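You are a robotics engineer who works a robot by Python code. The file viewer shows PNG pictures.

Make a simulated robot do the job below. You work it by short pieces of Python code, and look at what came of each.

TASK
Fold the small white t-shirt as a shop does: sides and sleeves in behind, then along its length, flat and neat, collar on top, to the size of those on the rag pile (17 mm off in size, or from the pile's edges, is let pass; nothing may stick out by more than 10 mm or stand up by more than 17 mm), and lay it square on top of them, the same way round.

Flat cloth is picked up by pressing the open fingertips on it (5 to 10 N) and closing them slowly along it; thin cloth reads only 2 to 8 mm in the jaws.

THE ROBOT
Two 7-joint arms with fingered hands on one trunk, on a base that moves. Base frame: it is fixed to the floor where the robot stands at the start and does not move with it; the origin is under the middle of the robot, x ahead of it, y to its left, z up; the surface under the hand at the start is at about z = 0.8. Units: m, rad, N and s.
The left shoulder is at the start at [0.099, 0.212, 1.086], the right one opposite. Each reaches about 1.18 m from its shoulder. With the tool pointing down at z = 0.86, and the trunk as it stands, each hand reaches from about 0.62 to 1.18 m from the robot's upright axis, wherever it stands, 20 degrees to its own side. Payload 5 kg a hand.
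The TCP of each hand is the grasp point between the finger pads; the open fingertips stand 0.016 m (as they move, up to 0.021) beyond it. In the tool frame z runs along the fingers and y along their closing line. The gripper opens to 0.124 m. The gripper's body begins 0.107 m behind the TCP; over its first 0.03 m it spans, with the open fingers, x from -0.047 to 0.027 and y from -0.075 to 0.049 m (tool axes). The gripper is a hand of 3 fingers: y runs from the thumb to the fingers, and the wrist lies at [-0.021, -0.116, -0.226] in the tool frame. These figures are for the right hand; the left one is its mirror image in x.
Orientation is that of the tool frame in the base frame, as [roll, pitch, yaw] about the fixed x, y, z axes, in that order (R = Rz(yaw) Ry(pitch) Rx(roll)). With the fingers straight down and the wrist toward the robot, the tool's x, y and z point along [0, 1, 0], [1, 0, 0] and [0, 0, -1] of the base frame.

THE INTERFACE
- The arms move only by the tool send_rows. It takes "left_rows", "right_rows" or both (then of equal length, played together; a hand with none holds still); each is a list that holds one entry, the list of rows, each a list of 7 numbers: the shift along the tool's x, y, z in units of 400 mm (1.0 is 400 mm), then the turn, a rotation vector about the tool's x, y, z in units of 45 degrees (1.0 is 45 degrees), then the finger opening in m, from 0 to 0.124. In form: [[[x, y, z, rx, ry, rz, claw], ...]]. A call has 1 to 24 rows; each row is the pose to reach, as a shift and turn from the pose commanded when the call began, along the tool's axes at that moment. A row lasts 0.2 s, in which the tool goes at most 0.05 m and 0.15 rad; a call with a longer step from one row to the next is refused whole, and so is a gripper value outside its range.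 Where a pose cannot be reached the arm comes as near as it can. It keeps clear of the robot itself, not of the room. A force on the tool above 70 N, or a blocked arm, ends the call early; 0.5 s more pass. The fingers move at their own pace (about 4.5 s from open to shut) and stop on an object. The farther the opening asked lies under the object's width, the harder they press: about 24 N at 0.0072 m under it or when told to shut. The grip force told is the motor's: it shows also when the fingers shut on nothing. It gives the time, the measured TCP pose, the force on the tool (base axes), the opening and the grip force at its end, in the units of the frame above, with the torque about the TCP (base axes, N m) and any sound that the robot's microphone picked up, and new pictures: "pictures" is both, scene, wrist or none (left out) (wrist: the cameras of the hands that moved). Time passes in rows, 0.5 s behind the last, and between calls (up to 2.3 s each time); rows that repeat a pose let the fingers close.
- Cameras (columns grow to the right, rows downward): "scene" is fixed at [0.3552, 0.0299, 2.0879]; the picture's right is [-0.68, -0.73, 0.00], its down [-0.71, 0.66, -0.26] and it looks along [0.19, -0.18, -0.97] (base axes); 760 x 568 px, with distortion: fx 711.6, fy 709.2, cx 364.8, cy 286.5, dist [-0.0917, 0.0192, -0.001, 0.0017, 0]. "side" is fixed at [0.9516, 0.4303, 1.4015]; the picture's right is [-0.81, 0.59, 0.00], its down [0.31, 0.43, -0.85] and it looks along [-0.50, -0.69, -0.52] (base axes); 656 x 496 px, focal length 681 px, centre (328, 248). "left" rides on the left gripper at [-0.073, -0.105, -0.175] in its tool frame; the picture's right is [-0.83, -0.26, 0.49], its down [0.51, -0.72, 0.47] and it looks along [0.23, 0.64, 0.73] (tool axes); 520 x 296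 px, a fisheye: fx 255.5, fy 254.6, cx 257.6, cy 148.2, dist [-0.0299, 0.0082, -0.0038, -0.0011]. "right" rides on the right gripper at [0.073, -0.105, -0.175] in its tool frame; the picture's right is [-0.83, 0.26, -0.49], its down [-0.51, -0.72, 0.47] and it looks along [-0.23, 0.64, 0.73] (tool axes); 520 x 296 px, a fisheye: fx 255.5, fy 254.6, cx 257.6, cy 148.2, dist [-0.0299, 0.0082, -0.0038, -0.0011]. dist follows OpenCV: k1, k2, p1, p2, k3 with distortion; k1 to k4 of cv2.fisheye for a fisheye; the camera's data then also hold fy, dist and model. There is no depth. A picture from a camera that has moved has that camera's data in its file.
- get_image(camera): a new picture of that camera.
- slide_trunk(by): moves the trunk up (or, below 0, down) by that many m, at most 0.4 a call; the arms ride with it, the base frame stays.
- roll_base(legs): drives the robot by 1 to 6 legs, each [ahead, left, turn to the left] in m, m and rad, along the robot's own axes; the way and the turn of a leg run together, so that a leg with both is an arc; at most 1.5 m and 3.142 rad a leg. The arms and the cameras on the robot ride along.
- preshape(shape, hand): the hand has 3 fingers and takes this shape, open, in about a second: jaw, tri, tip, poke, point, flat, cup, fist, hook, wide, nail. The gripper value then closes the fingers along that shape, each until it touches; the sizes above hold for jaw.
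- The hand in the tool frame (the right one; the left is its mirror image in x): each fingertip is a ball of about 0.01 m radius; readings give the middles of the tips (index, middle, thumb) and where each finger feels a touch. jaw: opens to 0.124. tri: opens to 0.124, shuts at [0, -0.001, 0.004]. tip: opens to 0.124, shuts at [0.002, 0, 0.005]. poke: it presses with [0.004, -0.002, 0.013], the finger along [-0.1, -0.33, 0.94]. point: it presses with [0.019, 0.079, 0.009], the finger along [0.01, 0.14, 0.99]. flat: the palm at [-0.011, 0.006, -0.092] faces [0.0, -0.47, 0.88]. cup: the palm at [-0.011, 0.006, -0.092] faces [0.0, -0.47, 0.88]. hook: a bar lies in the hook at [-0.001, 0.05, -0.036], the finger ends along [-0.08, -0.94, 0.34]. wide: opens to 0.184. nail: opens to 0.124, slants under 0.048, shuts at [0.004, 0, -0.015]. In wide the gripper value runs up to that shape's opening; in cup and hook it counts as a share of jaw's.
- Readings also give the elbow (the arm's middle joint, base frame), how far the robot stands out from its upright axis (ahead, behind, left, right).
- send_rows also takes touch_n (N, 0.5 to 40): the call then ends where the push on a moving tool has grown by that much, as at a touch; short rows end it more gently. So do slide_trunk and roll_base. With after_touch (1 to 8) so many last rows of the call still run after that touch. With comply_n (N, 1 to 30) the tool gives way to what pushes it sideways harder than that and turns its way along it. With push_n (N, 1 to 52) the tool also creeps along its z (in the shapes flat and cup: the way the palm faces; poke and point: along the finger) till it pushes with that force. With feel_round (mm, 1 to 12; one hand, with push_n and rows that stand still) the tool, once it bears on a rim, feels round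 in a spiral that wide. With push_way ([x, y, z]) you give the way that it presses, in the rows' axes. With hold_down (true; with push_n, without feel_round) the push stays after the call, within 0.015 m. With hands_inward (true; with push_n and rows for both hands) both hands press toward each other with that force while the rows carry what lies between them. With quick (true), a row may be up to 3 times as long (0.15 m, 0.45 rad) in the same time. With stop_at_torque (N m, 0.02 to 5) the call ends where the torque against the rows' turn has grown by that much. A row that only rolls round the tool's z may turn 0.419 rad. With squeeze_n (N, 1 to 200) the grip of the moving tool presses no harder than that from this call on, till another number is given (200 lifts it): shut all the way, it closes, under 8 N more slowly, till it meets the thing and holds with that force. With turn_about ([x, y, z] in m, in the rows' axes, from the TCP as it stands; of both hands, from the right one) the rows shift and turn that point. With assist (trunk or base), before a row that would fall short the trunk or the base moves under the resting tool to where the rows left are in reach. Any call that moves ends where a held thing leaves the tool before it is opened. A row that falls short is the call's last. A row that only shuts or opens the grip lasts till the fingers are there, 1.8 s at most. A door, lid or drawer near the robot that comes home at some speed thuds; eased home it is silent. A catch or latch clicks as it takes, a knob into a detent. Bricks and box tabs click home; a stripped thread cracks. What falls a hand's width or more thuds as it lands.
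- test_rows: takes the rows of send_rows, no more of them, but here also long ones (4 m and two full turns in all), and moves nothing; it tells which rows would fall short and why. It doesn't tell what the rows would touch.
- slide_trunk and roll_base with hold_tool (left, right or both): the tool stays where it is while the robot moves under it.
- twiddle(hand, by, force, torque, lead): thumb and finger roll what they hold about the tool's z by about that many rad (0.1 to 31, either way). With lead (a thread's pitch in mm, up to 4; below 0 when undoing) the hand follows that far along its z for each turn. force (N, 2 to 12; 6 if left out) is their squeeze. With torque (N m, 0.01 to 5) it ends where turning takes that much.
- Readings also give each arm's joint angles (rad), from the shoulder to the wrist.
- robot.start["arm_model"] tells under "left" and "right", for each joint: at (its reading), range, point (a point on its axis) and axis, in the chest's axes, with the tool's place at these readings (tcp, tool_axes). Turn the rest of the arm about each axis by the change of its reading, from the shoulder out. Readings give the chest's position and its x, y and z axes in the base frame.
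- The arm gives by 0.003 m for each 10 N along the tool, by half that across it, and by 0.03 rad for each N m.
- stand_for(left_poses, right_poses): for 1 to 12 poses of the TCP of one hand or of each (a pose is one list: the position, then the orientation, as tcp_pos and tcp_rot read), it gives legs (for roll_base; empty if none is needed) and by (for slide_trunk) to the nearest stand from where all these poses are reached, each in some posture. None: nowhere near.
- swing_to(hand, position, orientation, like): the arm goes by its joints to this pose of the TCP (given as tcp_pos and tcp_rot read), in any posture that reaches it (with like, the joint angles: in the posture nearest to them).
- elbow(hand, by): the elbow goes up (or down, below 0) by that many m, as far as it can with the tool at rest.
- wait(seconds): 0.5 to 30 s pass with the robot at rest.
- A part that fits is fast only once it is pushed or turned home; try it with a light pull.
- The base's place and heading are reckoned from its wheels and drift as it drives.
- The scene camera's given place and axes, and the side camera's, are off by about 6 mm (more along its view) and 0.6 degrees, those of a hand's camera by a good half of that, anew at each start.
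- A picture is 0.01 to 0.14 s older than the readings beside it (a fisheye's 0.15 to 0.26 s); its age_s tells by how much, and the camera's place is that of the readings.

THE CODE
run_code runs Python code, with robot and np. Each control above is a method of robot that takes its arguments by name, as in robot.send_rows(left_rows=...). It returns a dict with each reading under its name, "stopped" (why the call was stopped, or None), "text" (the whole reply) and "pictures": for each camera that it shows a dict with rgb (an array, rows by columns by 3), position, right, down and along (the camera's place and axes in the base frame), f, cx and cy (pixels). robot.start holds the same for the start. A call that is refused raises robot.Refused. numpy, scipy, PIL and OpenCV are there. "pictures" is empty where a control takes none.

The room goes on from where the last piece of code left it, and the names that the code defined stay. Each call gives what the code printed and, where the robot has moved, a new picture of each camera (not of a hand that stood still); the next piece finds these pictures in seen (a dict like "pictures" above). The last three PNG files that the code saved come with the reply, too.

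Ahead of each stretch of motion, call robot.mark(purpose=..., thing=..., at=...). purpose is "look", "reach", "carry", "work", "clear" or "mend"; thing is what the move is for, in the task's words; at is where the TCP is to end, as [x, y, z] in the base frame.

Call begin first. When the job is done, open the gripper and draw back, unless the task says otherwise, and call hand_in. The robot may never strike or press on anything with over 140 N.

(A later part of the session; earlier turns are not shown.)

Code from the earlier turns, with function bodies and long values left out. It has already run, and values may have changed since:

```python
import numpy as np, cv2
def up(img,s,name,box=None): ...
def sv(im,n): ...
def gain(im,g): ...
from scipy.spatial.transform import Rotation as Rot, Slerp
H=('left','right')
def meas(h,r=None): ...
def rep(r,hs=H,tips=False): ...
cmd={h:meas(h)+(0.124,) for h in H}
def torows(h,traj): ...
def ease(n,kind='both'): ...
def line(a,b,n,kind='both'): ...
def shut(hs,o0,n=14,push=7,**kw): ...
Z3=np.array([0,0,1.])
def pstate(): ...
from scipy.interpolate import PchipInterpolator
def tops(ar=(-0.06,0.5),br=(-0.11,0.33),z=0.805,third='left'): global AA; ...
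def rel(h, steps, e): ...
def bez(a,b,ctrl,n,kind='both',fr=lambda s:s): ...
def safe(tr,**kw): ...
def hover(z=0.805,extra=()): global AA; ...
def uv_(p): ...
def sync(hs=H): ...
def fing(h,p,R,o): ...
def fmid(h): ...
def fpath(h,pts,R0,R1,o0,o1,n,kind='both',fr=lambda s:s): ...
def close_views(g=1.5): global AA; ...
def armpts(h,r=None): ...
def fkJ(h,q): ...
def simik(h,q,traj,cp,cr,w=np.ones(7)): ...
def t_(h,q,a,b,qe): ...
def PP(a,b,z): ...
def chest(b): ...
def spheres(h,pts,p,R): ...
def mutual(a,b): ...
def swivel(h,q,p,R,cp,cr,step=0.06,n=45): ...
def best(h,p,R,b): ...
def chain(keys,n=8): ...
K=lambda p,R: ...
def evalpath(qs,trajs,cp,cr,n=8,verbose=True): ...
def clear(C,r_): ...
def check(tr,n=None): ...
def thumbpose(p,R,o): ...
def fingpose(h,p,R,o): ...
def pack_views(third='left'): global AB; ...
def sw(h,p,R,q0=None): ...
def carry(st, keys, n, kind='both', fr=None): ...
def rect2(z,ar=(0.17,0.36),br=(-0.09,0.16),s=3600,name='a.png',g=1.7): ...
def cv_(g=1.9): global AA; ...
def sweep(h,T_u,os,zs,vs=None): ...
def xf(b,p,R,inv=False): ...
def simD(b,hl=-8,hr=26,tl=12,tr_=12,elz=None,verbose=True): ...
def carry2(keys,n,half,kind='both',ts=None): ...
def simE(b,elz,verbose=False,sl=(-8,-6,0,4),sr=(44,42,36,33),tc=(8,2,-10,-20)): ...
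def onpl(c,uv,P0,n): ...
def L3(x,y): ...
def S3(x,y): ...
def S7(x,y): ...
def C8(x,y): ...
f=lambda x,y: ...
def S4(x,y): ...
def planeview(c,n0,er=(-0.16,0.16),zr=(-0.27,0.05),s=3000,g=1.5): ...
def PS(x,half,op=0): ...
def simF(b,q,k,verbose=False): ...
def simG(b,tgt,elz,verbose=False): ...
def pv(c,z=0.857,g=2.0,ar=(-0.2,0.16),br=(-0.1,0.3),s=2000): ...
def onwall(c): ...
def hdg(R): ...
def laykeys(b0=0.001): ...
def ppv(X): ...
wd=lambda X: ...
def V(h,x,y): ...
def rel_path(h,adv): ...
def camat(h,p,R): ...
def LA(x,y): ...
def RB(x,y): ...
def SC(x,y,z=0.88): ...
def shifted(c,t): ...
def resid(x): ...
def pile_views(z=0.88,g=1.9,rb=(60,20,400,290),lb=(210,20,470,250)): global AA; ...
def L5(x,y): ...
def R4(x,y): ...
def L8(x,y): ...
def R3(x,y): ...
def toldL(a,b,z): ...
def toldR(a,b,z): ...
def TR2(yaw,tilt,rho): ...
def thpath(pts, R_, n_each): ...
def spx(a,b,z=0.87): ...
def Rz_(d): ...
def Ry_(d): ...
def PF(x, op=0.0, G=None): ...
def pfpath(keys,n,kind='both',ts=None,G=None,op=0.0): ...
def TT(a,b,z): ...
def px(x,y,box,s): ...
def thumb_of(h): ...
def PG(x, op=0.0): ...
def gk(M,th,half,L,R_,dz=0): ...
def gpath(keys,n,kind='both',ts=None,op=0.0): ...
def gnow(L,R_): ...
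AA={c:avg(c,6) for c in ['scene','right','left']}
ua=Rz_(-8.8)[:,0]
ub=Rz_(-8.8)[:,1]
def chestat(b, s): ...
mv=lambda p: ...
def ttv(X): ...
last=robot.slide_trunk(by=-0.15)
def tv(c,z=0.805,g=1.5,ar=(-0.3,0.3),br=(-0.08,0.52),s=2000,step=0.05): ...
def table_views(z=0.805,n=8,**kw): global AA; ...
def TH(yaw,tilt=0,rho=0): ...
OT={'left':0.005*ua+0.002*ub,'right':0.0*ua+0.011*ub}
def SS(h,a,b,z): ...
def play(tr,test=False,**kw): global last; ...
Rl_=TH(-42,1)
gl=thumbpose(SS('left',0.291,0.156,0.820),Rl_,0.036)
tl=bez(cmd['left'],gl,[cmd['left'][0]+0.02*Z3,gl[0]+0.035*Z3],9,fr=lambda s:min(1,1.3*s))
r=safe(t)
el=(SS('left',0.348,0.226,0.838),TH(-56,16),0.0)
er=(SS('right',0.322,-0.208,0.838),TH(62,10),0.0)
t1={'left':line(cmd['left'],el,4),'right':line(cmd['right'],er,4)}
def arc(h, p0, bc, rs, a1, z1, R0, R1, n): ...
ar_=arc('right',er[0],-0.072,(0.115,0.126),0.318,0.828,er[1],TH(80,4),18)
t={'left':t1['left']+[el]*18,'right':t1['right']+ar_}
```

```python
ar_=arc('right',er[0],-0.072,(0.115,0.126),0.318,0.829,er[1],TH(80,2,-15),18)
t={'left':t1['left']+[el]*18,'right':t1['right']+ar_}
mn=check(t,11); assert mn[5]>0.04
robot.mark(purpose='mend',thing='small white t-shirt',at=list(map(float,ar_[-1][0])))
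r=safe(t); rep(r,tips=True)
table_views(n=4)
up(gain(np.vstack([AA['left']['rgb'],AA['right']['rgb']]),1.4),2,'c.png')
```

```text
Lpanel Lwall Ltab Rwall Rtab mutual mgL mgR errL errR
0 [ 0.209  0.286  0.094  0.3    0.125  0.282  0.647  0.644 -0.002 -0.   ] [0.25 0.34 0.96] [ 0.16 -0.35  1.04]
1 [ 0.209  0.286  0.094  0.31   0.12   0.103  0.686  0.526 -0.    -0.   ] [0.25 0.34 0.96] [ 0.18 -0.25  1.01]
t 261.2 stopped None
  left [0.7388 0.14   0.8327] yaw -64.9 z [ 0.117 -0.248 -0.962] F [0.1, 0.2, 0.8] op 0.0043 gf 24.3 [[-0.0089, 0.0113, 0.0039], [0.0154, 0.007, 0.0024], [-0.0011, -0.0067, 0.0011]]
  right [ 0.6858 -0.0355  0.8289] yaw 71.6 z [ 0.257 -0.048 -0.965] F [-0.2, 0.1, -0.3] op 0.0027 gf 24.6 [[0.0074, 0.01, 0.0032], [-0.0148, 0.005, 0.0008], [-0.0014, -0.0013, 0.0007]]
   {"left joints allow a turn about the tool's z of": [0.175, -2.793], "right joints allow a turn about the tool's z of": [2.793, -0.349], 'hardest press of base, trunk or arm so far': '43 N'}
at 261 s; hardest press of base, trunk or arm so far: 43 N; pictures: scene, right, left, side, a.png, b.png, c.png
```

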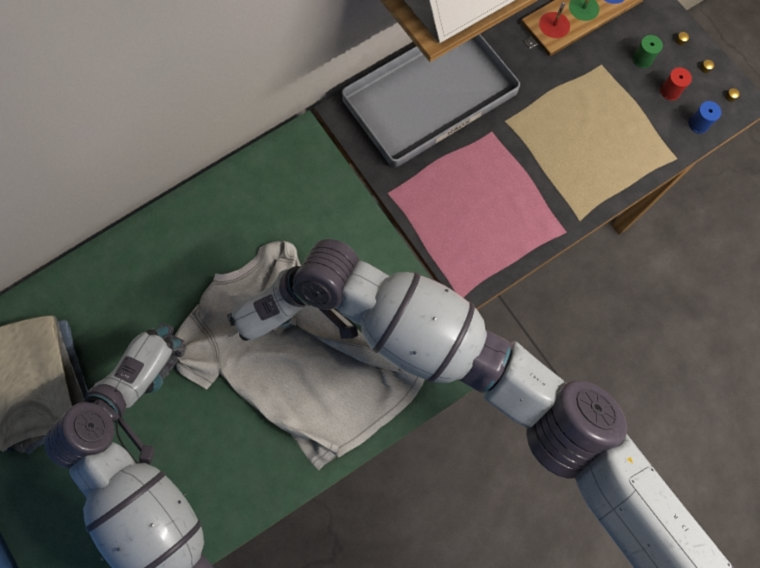

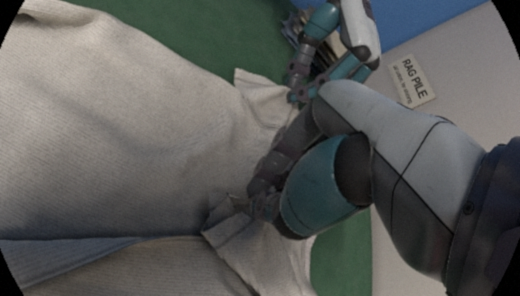

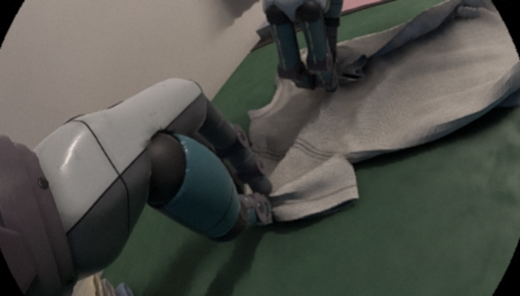

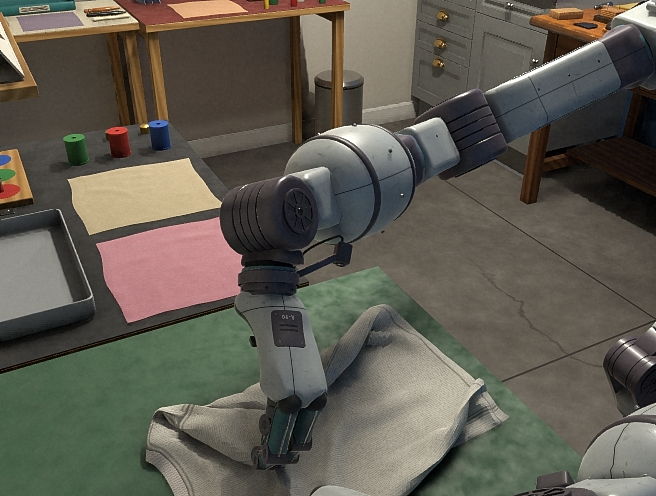

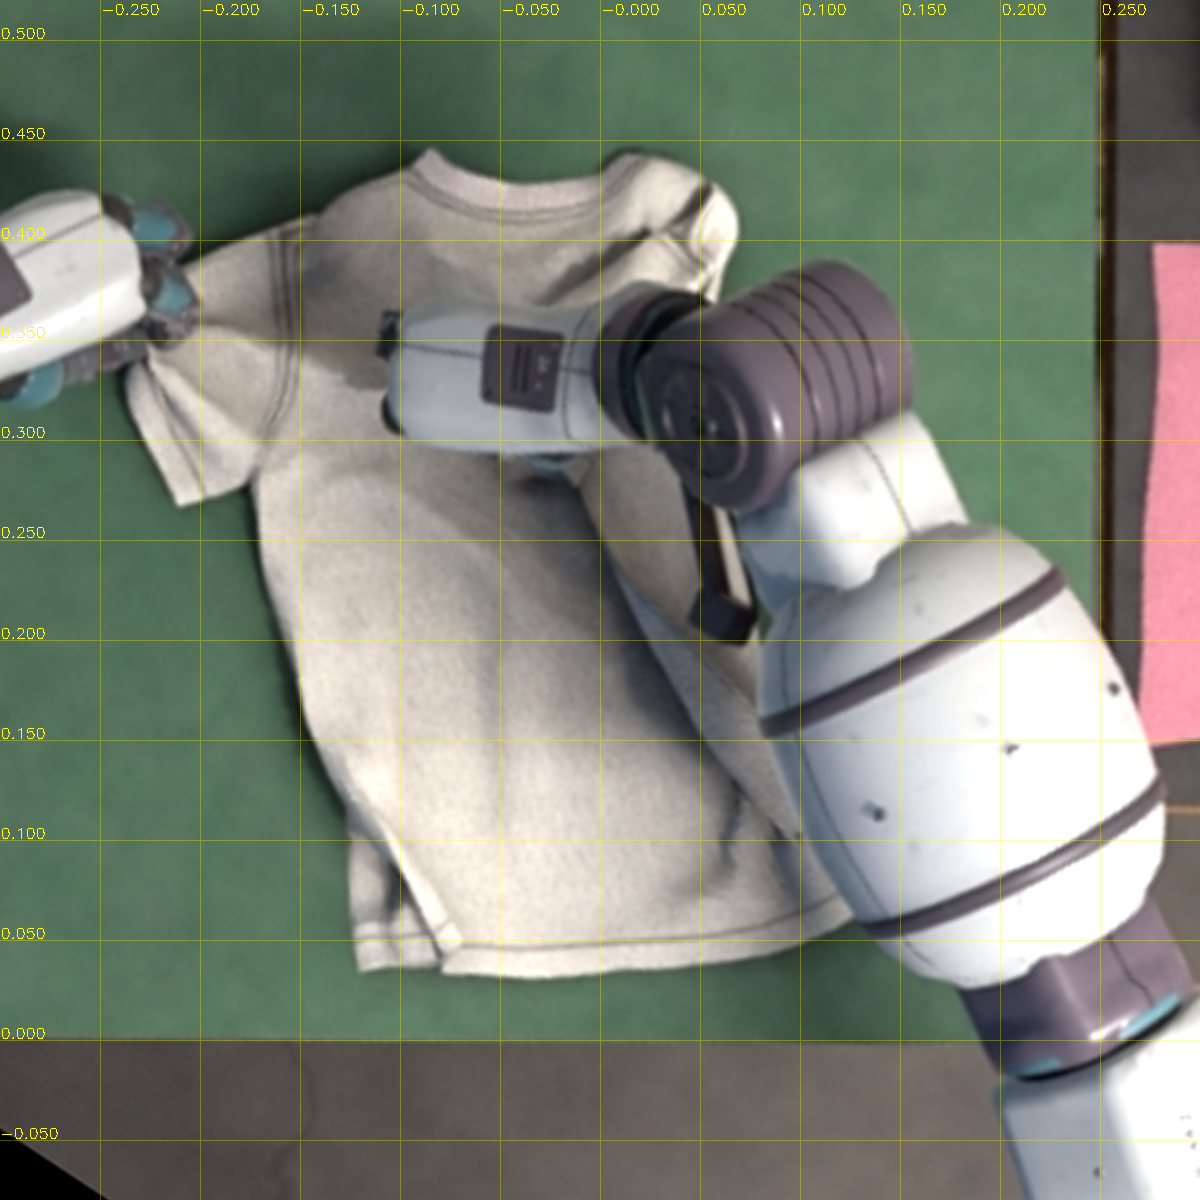

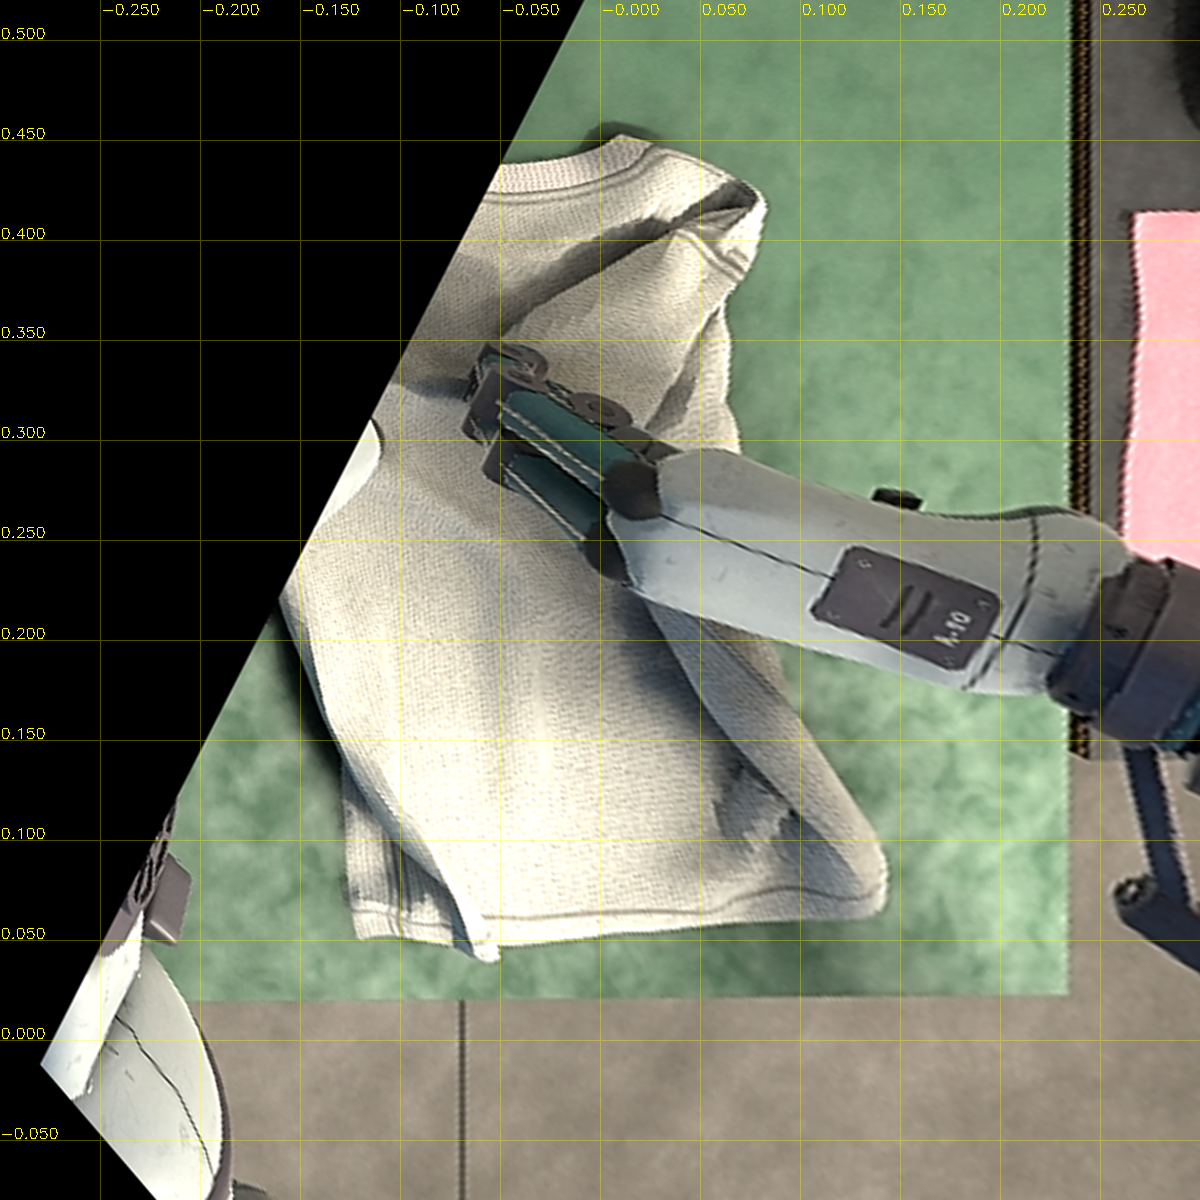

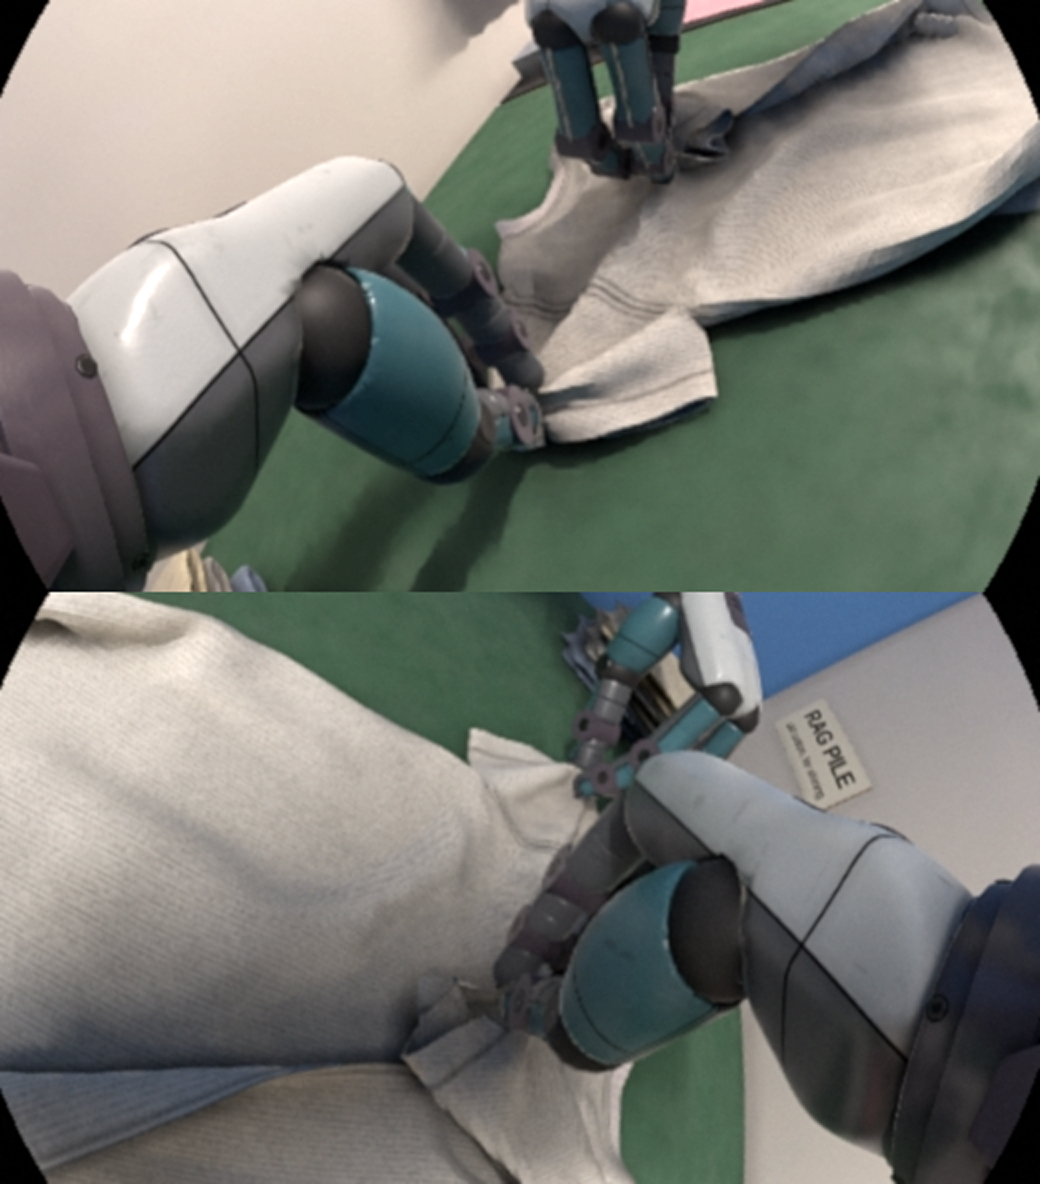

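```python
p,R,_=cmd['right']; p1=p-0.014*ua+0.008*ub-0.002*Z3
trr=[(p+(p1-p)*s,R,0.0) for s in (0.4,0.8,1.0)]
for o,db,dz in [(0.008,0.001,0),(0.015,0.004,0),(0.022,0.008,0.002),(0.028,0.011,0.008),(0.032,0.011,0.024)]: trr.append((p1+db*ub+dz*Z3,R,o))
hr=(SS('right',0.07,-0.17,0.92),TH(75,4),0.05)
trr+=bez(trr[-1],hr,[trr[-1][0]+0.07*Z3-0.02*ub,SS('right',0.15,-0.15,0.94)],14)
al=arc('left',cmd['left'][0],0.118,(0.092,0.098),0.338,0.836,cmd['left'][1],TH(-76,2,15),15)
t={'left':[cmd['left']]*9+al,'right':trr+[hr]*2}
mn=check(t,4); assert mn[5]>0.04
robot.mark(purpose='mend',thing='small white t-shirt',at=list(map(float,al[-1][0])))
r=safe(t); rep(r,tips=True)
table_views(n=4)
up(gain(np.vstack([AA['left']['rgb'],AA['right']['rgb']]),1.4),2,'c.png')
```

```text
Lpanel Lwall Ltab Rwall Rtab mutual mgL mgR errL errR
0 [ 0.209  0.286  0.094  0.328  0.118  0.099  0.685  0.533 -0.    -0.   ] [0.25 0.34 0.96] [ 0.18 -0.26  0.99]
1 [ 0.209  0.286  0.094  0.337  0.118  0.089  0.685  0.531 -0.    -0.   ] [0.25 0.34 0.96] [ 0.18 -0.26  1.01]
2 [ 0.209  0.286  0.094  0.337  0.151  0.093  0.677  0.538 -0.    -0.002] [0.25 0.33 0.97] [ 0.17 -0.3   1.01]
3 [ 0.243  0.29   0.12   0.373  0.166  0.122  0.646  0.635 -0.    -0.   ] [0.26 0.3  0.98] [ 0.1  -0.42  0.99]
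4 [ 0.279  0.296  0.128  0.461  0.175  0.197  0.568  0.59  -0.001 -0.001] [0.26 0.26 0.98] [ 0.02 -0.5   0.97]
5 [ 0.316  0.302  0.109  0.531  0.191  0.228  0.521  0.591 -0.    -0.001] [0.25 0.23 0.97] [-0.   -0.51  0.97]
t 266.7 stopped None
  left [ 0.6966 -0.0627  0.8314] yaw -85.5 z [ 0.259 -0.01  -0.966] F [0.0, 0.3, 1.3] op 0.0043 gf 23.6 [[-0.0093, 0.0107, 0.0055], [0.0154, 0.007, 0.0024], [-0.0011, -0.0067, 0.0011]]
  right [ 0.4058 -0.2197  0.9206] yaw 66.1 z [ 0.029  0.06  -0.998] F [0.4, 0.1, -0.2] op 0.0478 gf 0.1 [[0.0089, 0.0336, 0.0055], [-0.0165, 0.0346, 0.0053], [-0.0001, -0.0348, 0.0042]]
   {"left joints allow a turn about the tool's z of": [0.349, -2.443], "right joints allow a turn about the tool's z of": [3.316, -2.443], 'hardest press of base, trunk or arm so far': '43 N'}
at 267 s; hardest press of base, trunk or arm so far: 43 N; pictures: scene, right, left, side, a.png, b.png, c.png
```

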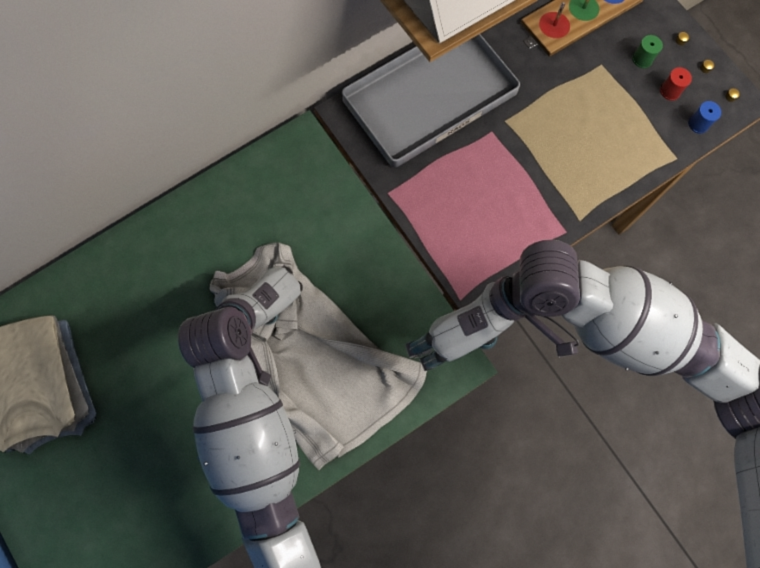

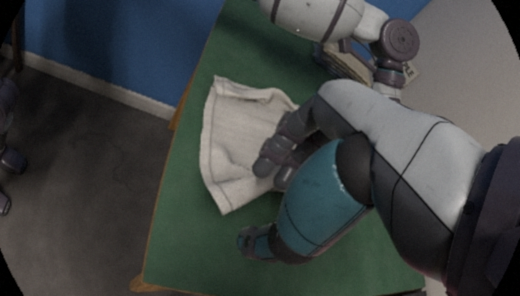

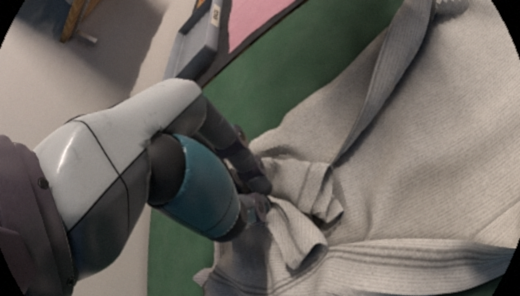

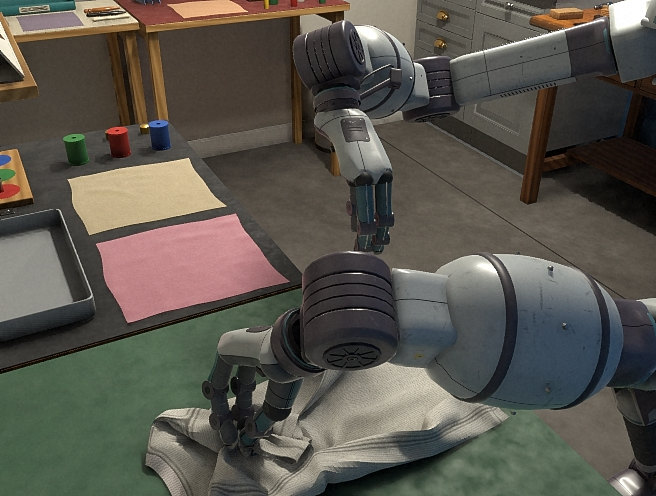

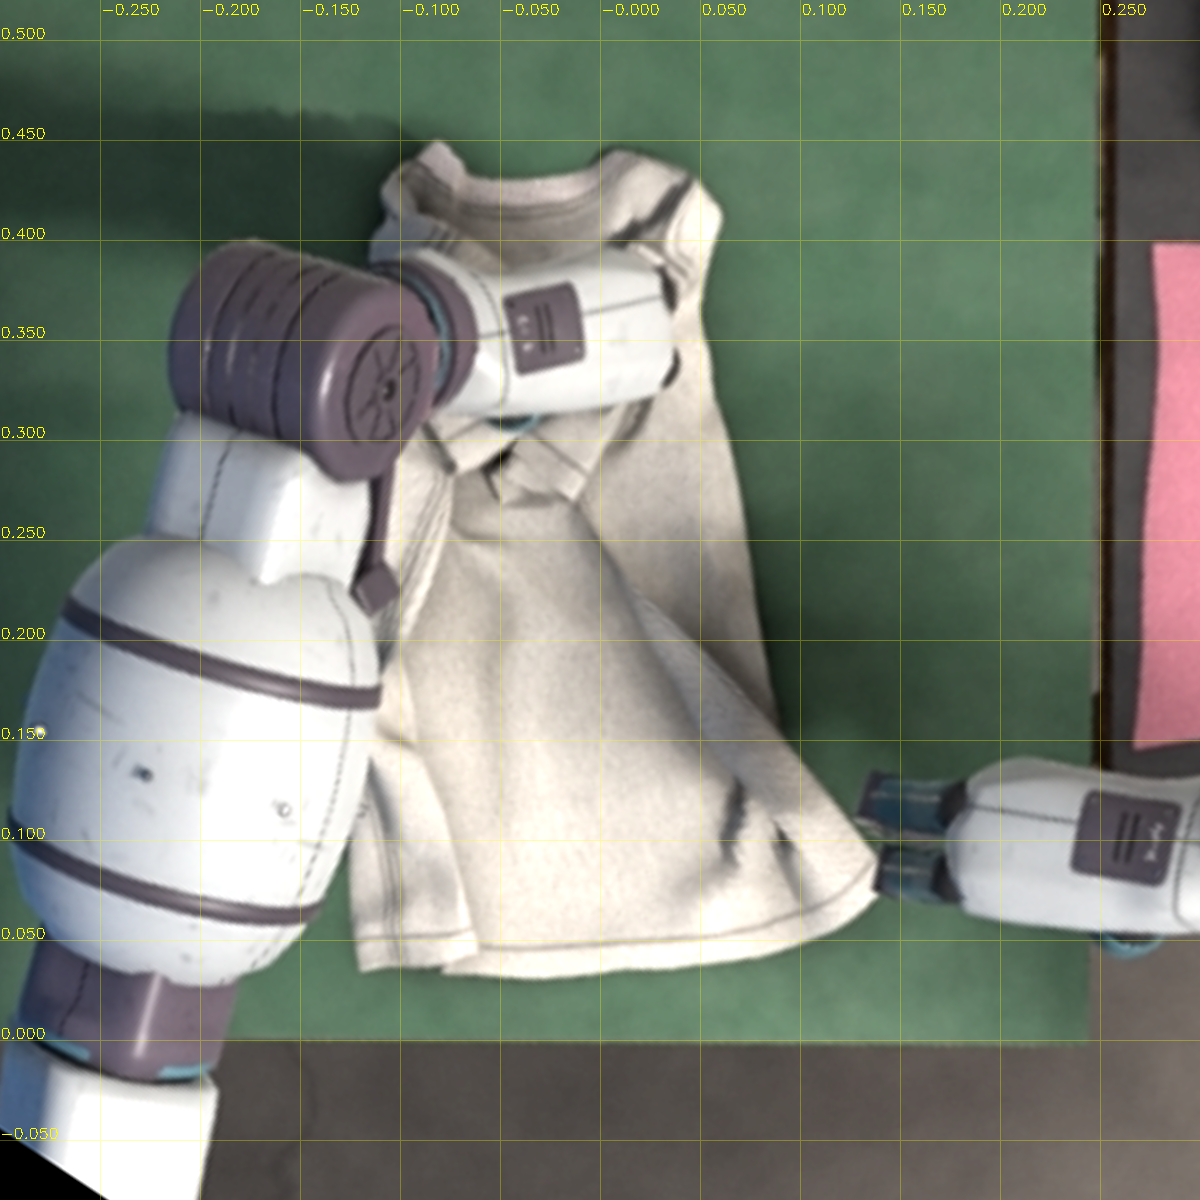

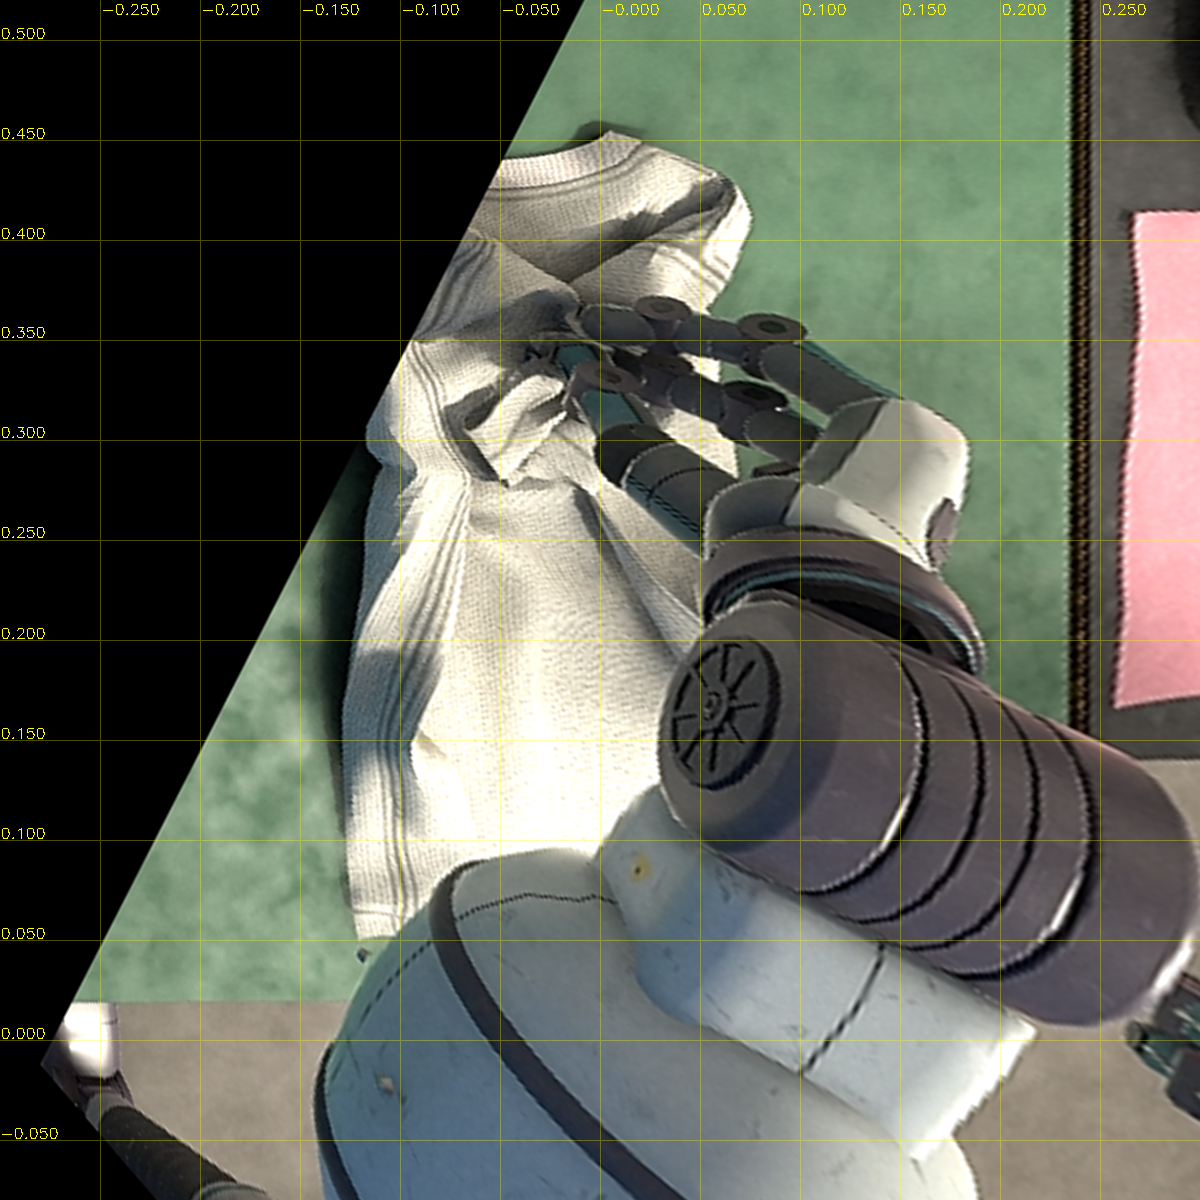

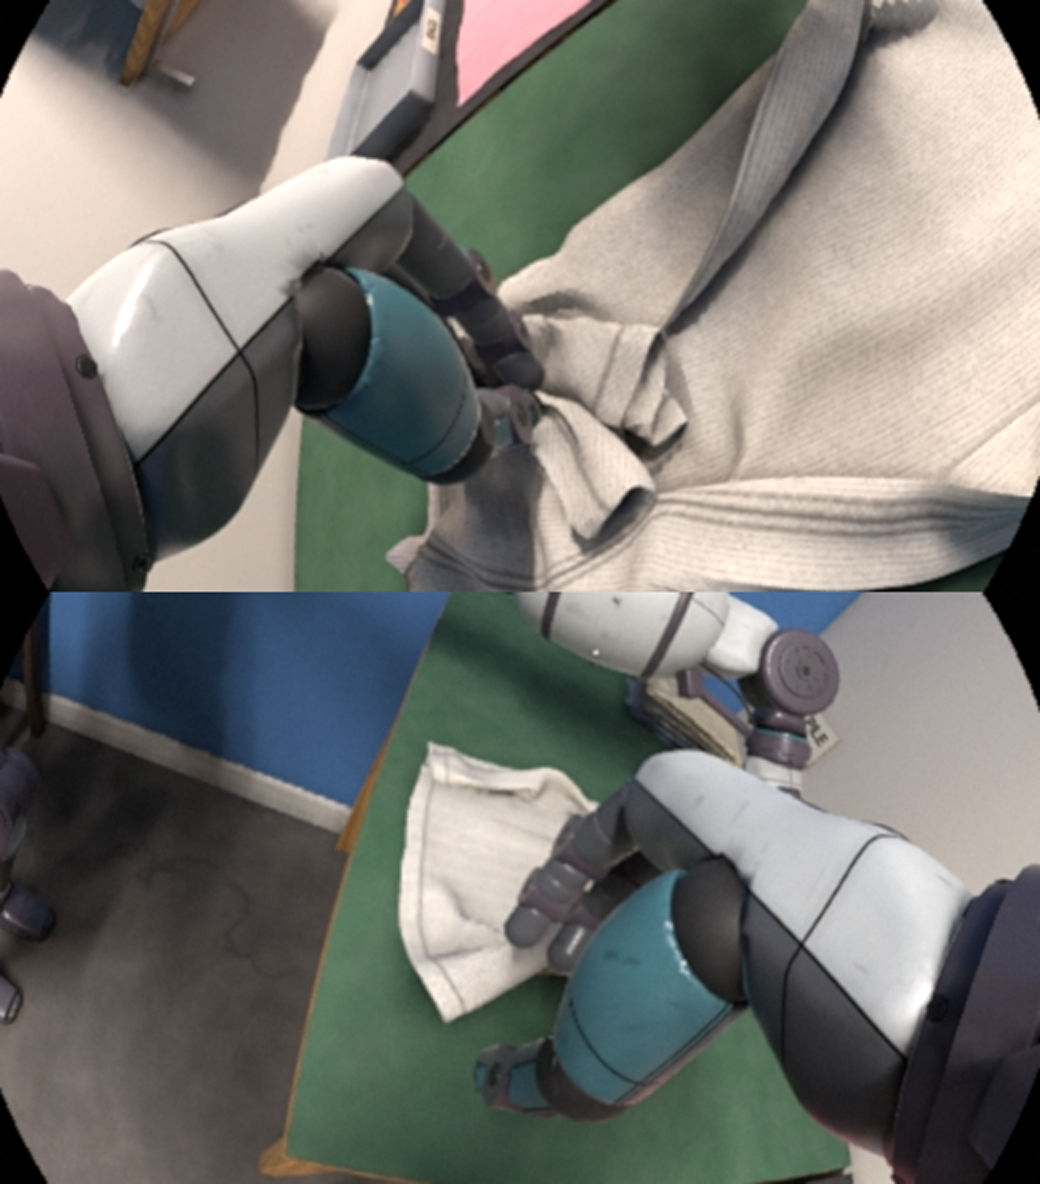

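```python
p,R,_=cmd['left']; p1=p+0.008*ua-0.010*ub
tl=[(p+(p1-p)*s,R,0.0) for s in (0.5,1.0)]
for o,db,dz in [(0.008,0.001,0),(0.015,0.005,0),(0.022,0.011,0.001),(0.028,0.018,0.003),(0.034,0.024,0.010),(0.04,0.026,0.028)]: tl.append((p1-db*ub+dz*Z3,R,o))
hl=(SS('left',0.10,0.17,0.93),TH(-50,5),0.08)
tl+=bez(tl[-1],hl,[tl[-1][0]+0.07*Z3,SS('left',0.2,0.15,0.95)],12)
t={'left':tl}
mn=check(t,10); assert mn[5]>0.04 and mn[0]>0.05
robot.mark(purpose='mend',thing='small white t-shirt',at=list(map(float,hl[0])))
r=safe(t); rep(r)
table_views(n=8,ar=(-0.22,0.22),br=(-0.03,0.48),s=2400,step=0.025,g=1.35)
up(gain(np.vstack([AA['left']['rgb'],AA['right']['rgb']]),1.4),2,'c.png')
```

```text
Lpanel Lwall Ltab Rwall Rtab mutual mgL mgR errL errR
0 [ 0.34   0.297  0.112  0.54   0.193  0.206  0.459  0.606 -0.    -0.   ] [0.26 0.21 0.99] [-0.   -0.51  0.97]
1 [ 0.155  0.31   0.121  0.54   0.193  0.21   0.347  0.606 -0.002 -0.   ] [0.16 0.43 0.85] [-0.   -0.51  0.97]
t 271.2 stopped None
  left [0.485  0.1232 0.9247] yaw -58.8 z [ 0.052 -0.072 -0.996] F [-0.1, 0.2, 1.0] op 0.077 gf 0.1 
  right [ 0.4059 -0.2196  0.9201] yaw 66.1 z [ 0.029  0.06  -0.998] F [0.2, -0.2, -0.2] op 0.0478 gf 0.1 
   {"left joints allow a turn about the tool's z of": [2.967, -1.396], 'hardest press of base, trunk or arm so far': '43 N'}
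at 271 s; hardest press of base, trunk or arm so far: 43 N; pictures: scene, left, side, a.png, b.png, c.png
```

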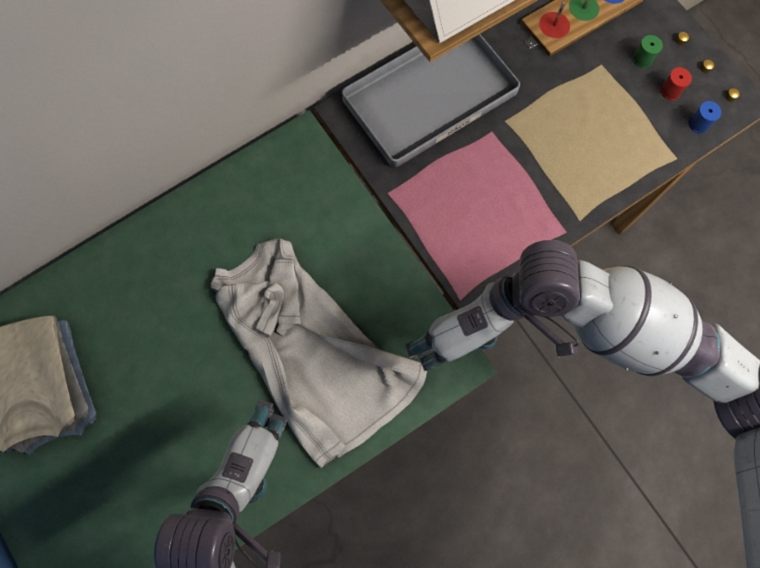

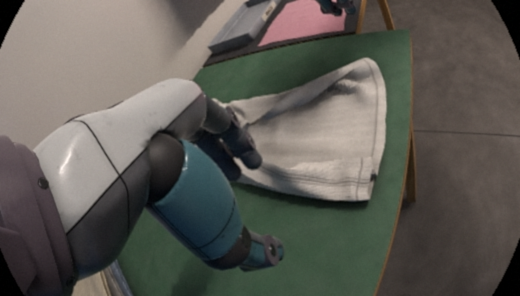

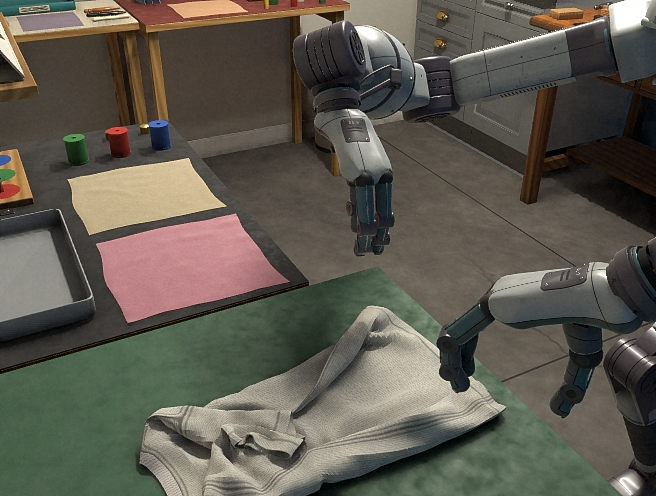

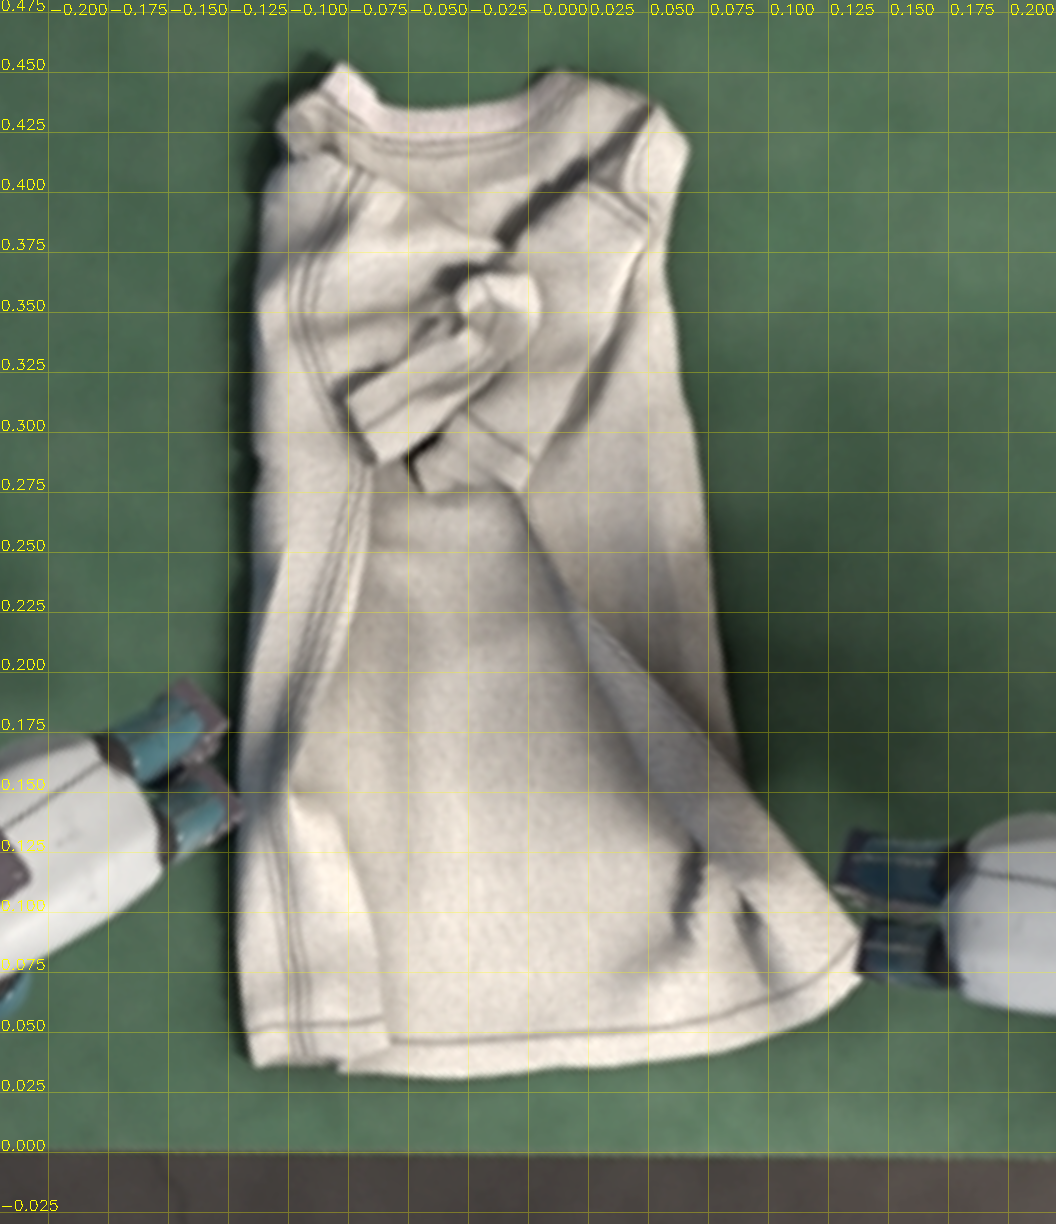

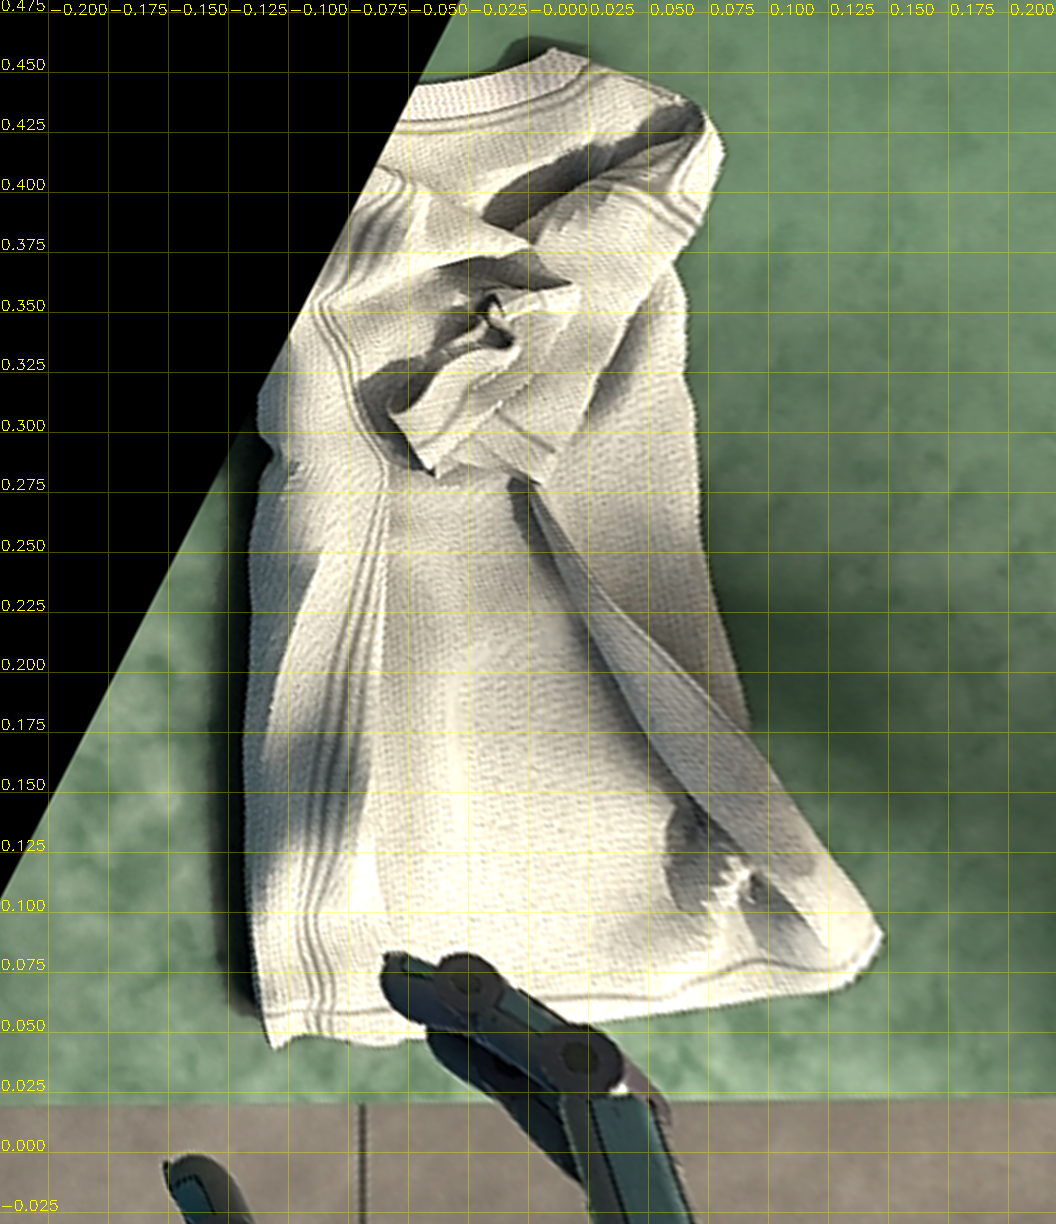

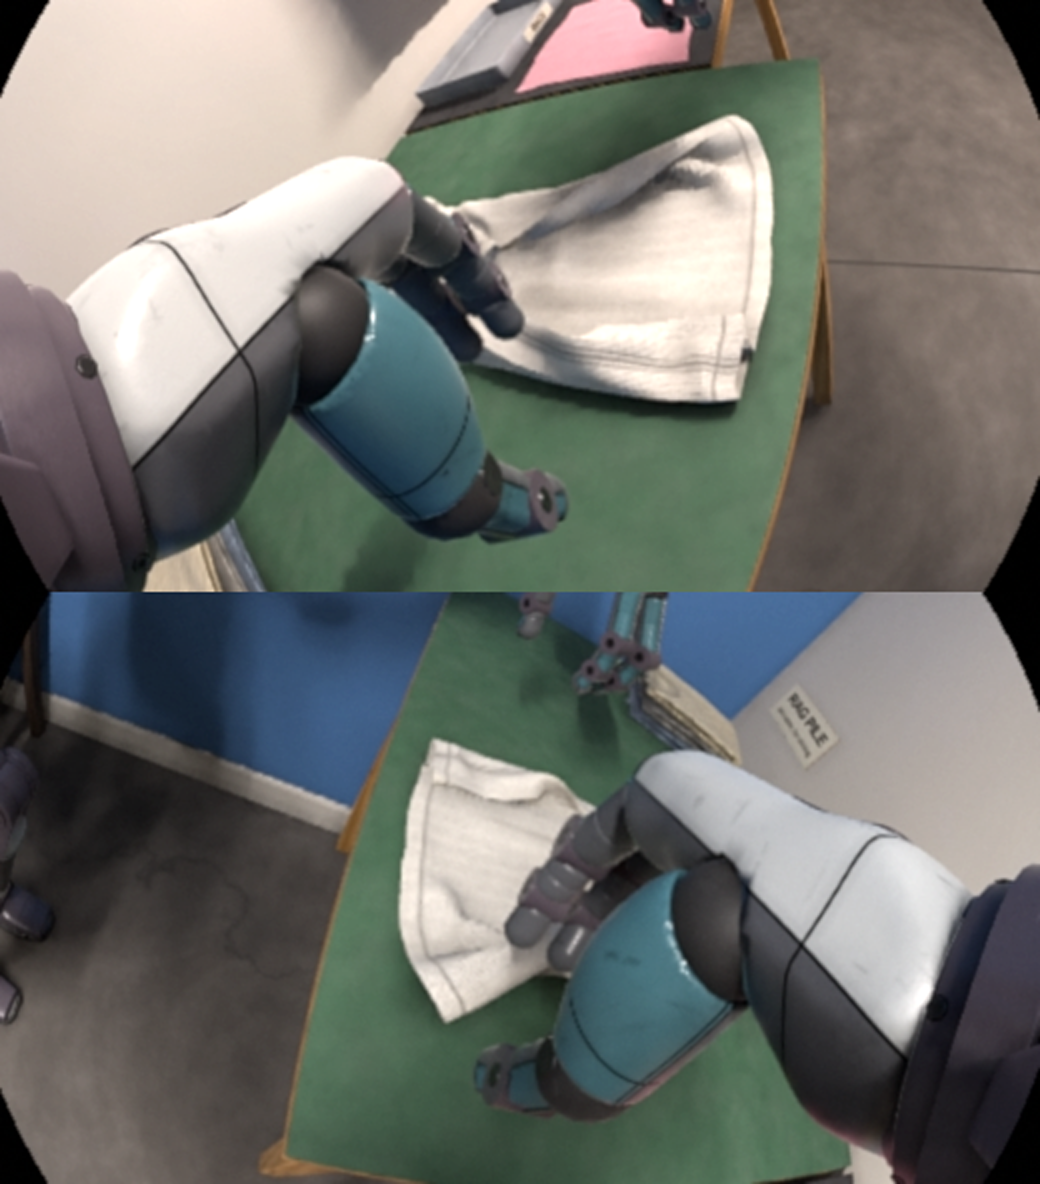

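```python
table_views(0.81,8,ar=(-0.22,0.22),br=(-0.05,0.5),s=2000)
sv(up(gain(AA['right']['rgb'],1.0),2) if False else cv2.resize(AA['right']['rgb'],None,fx=2.5,fy=2.5,interpolation=cv2.INTER_CUBIC),'c.png')
```

```text
at 271 s; hardest press of base, trunk or arm so far: 43 N; pictures: a.png, b.png, c.png
```

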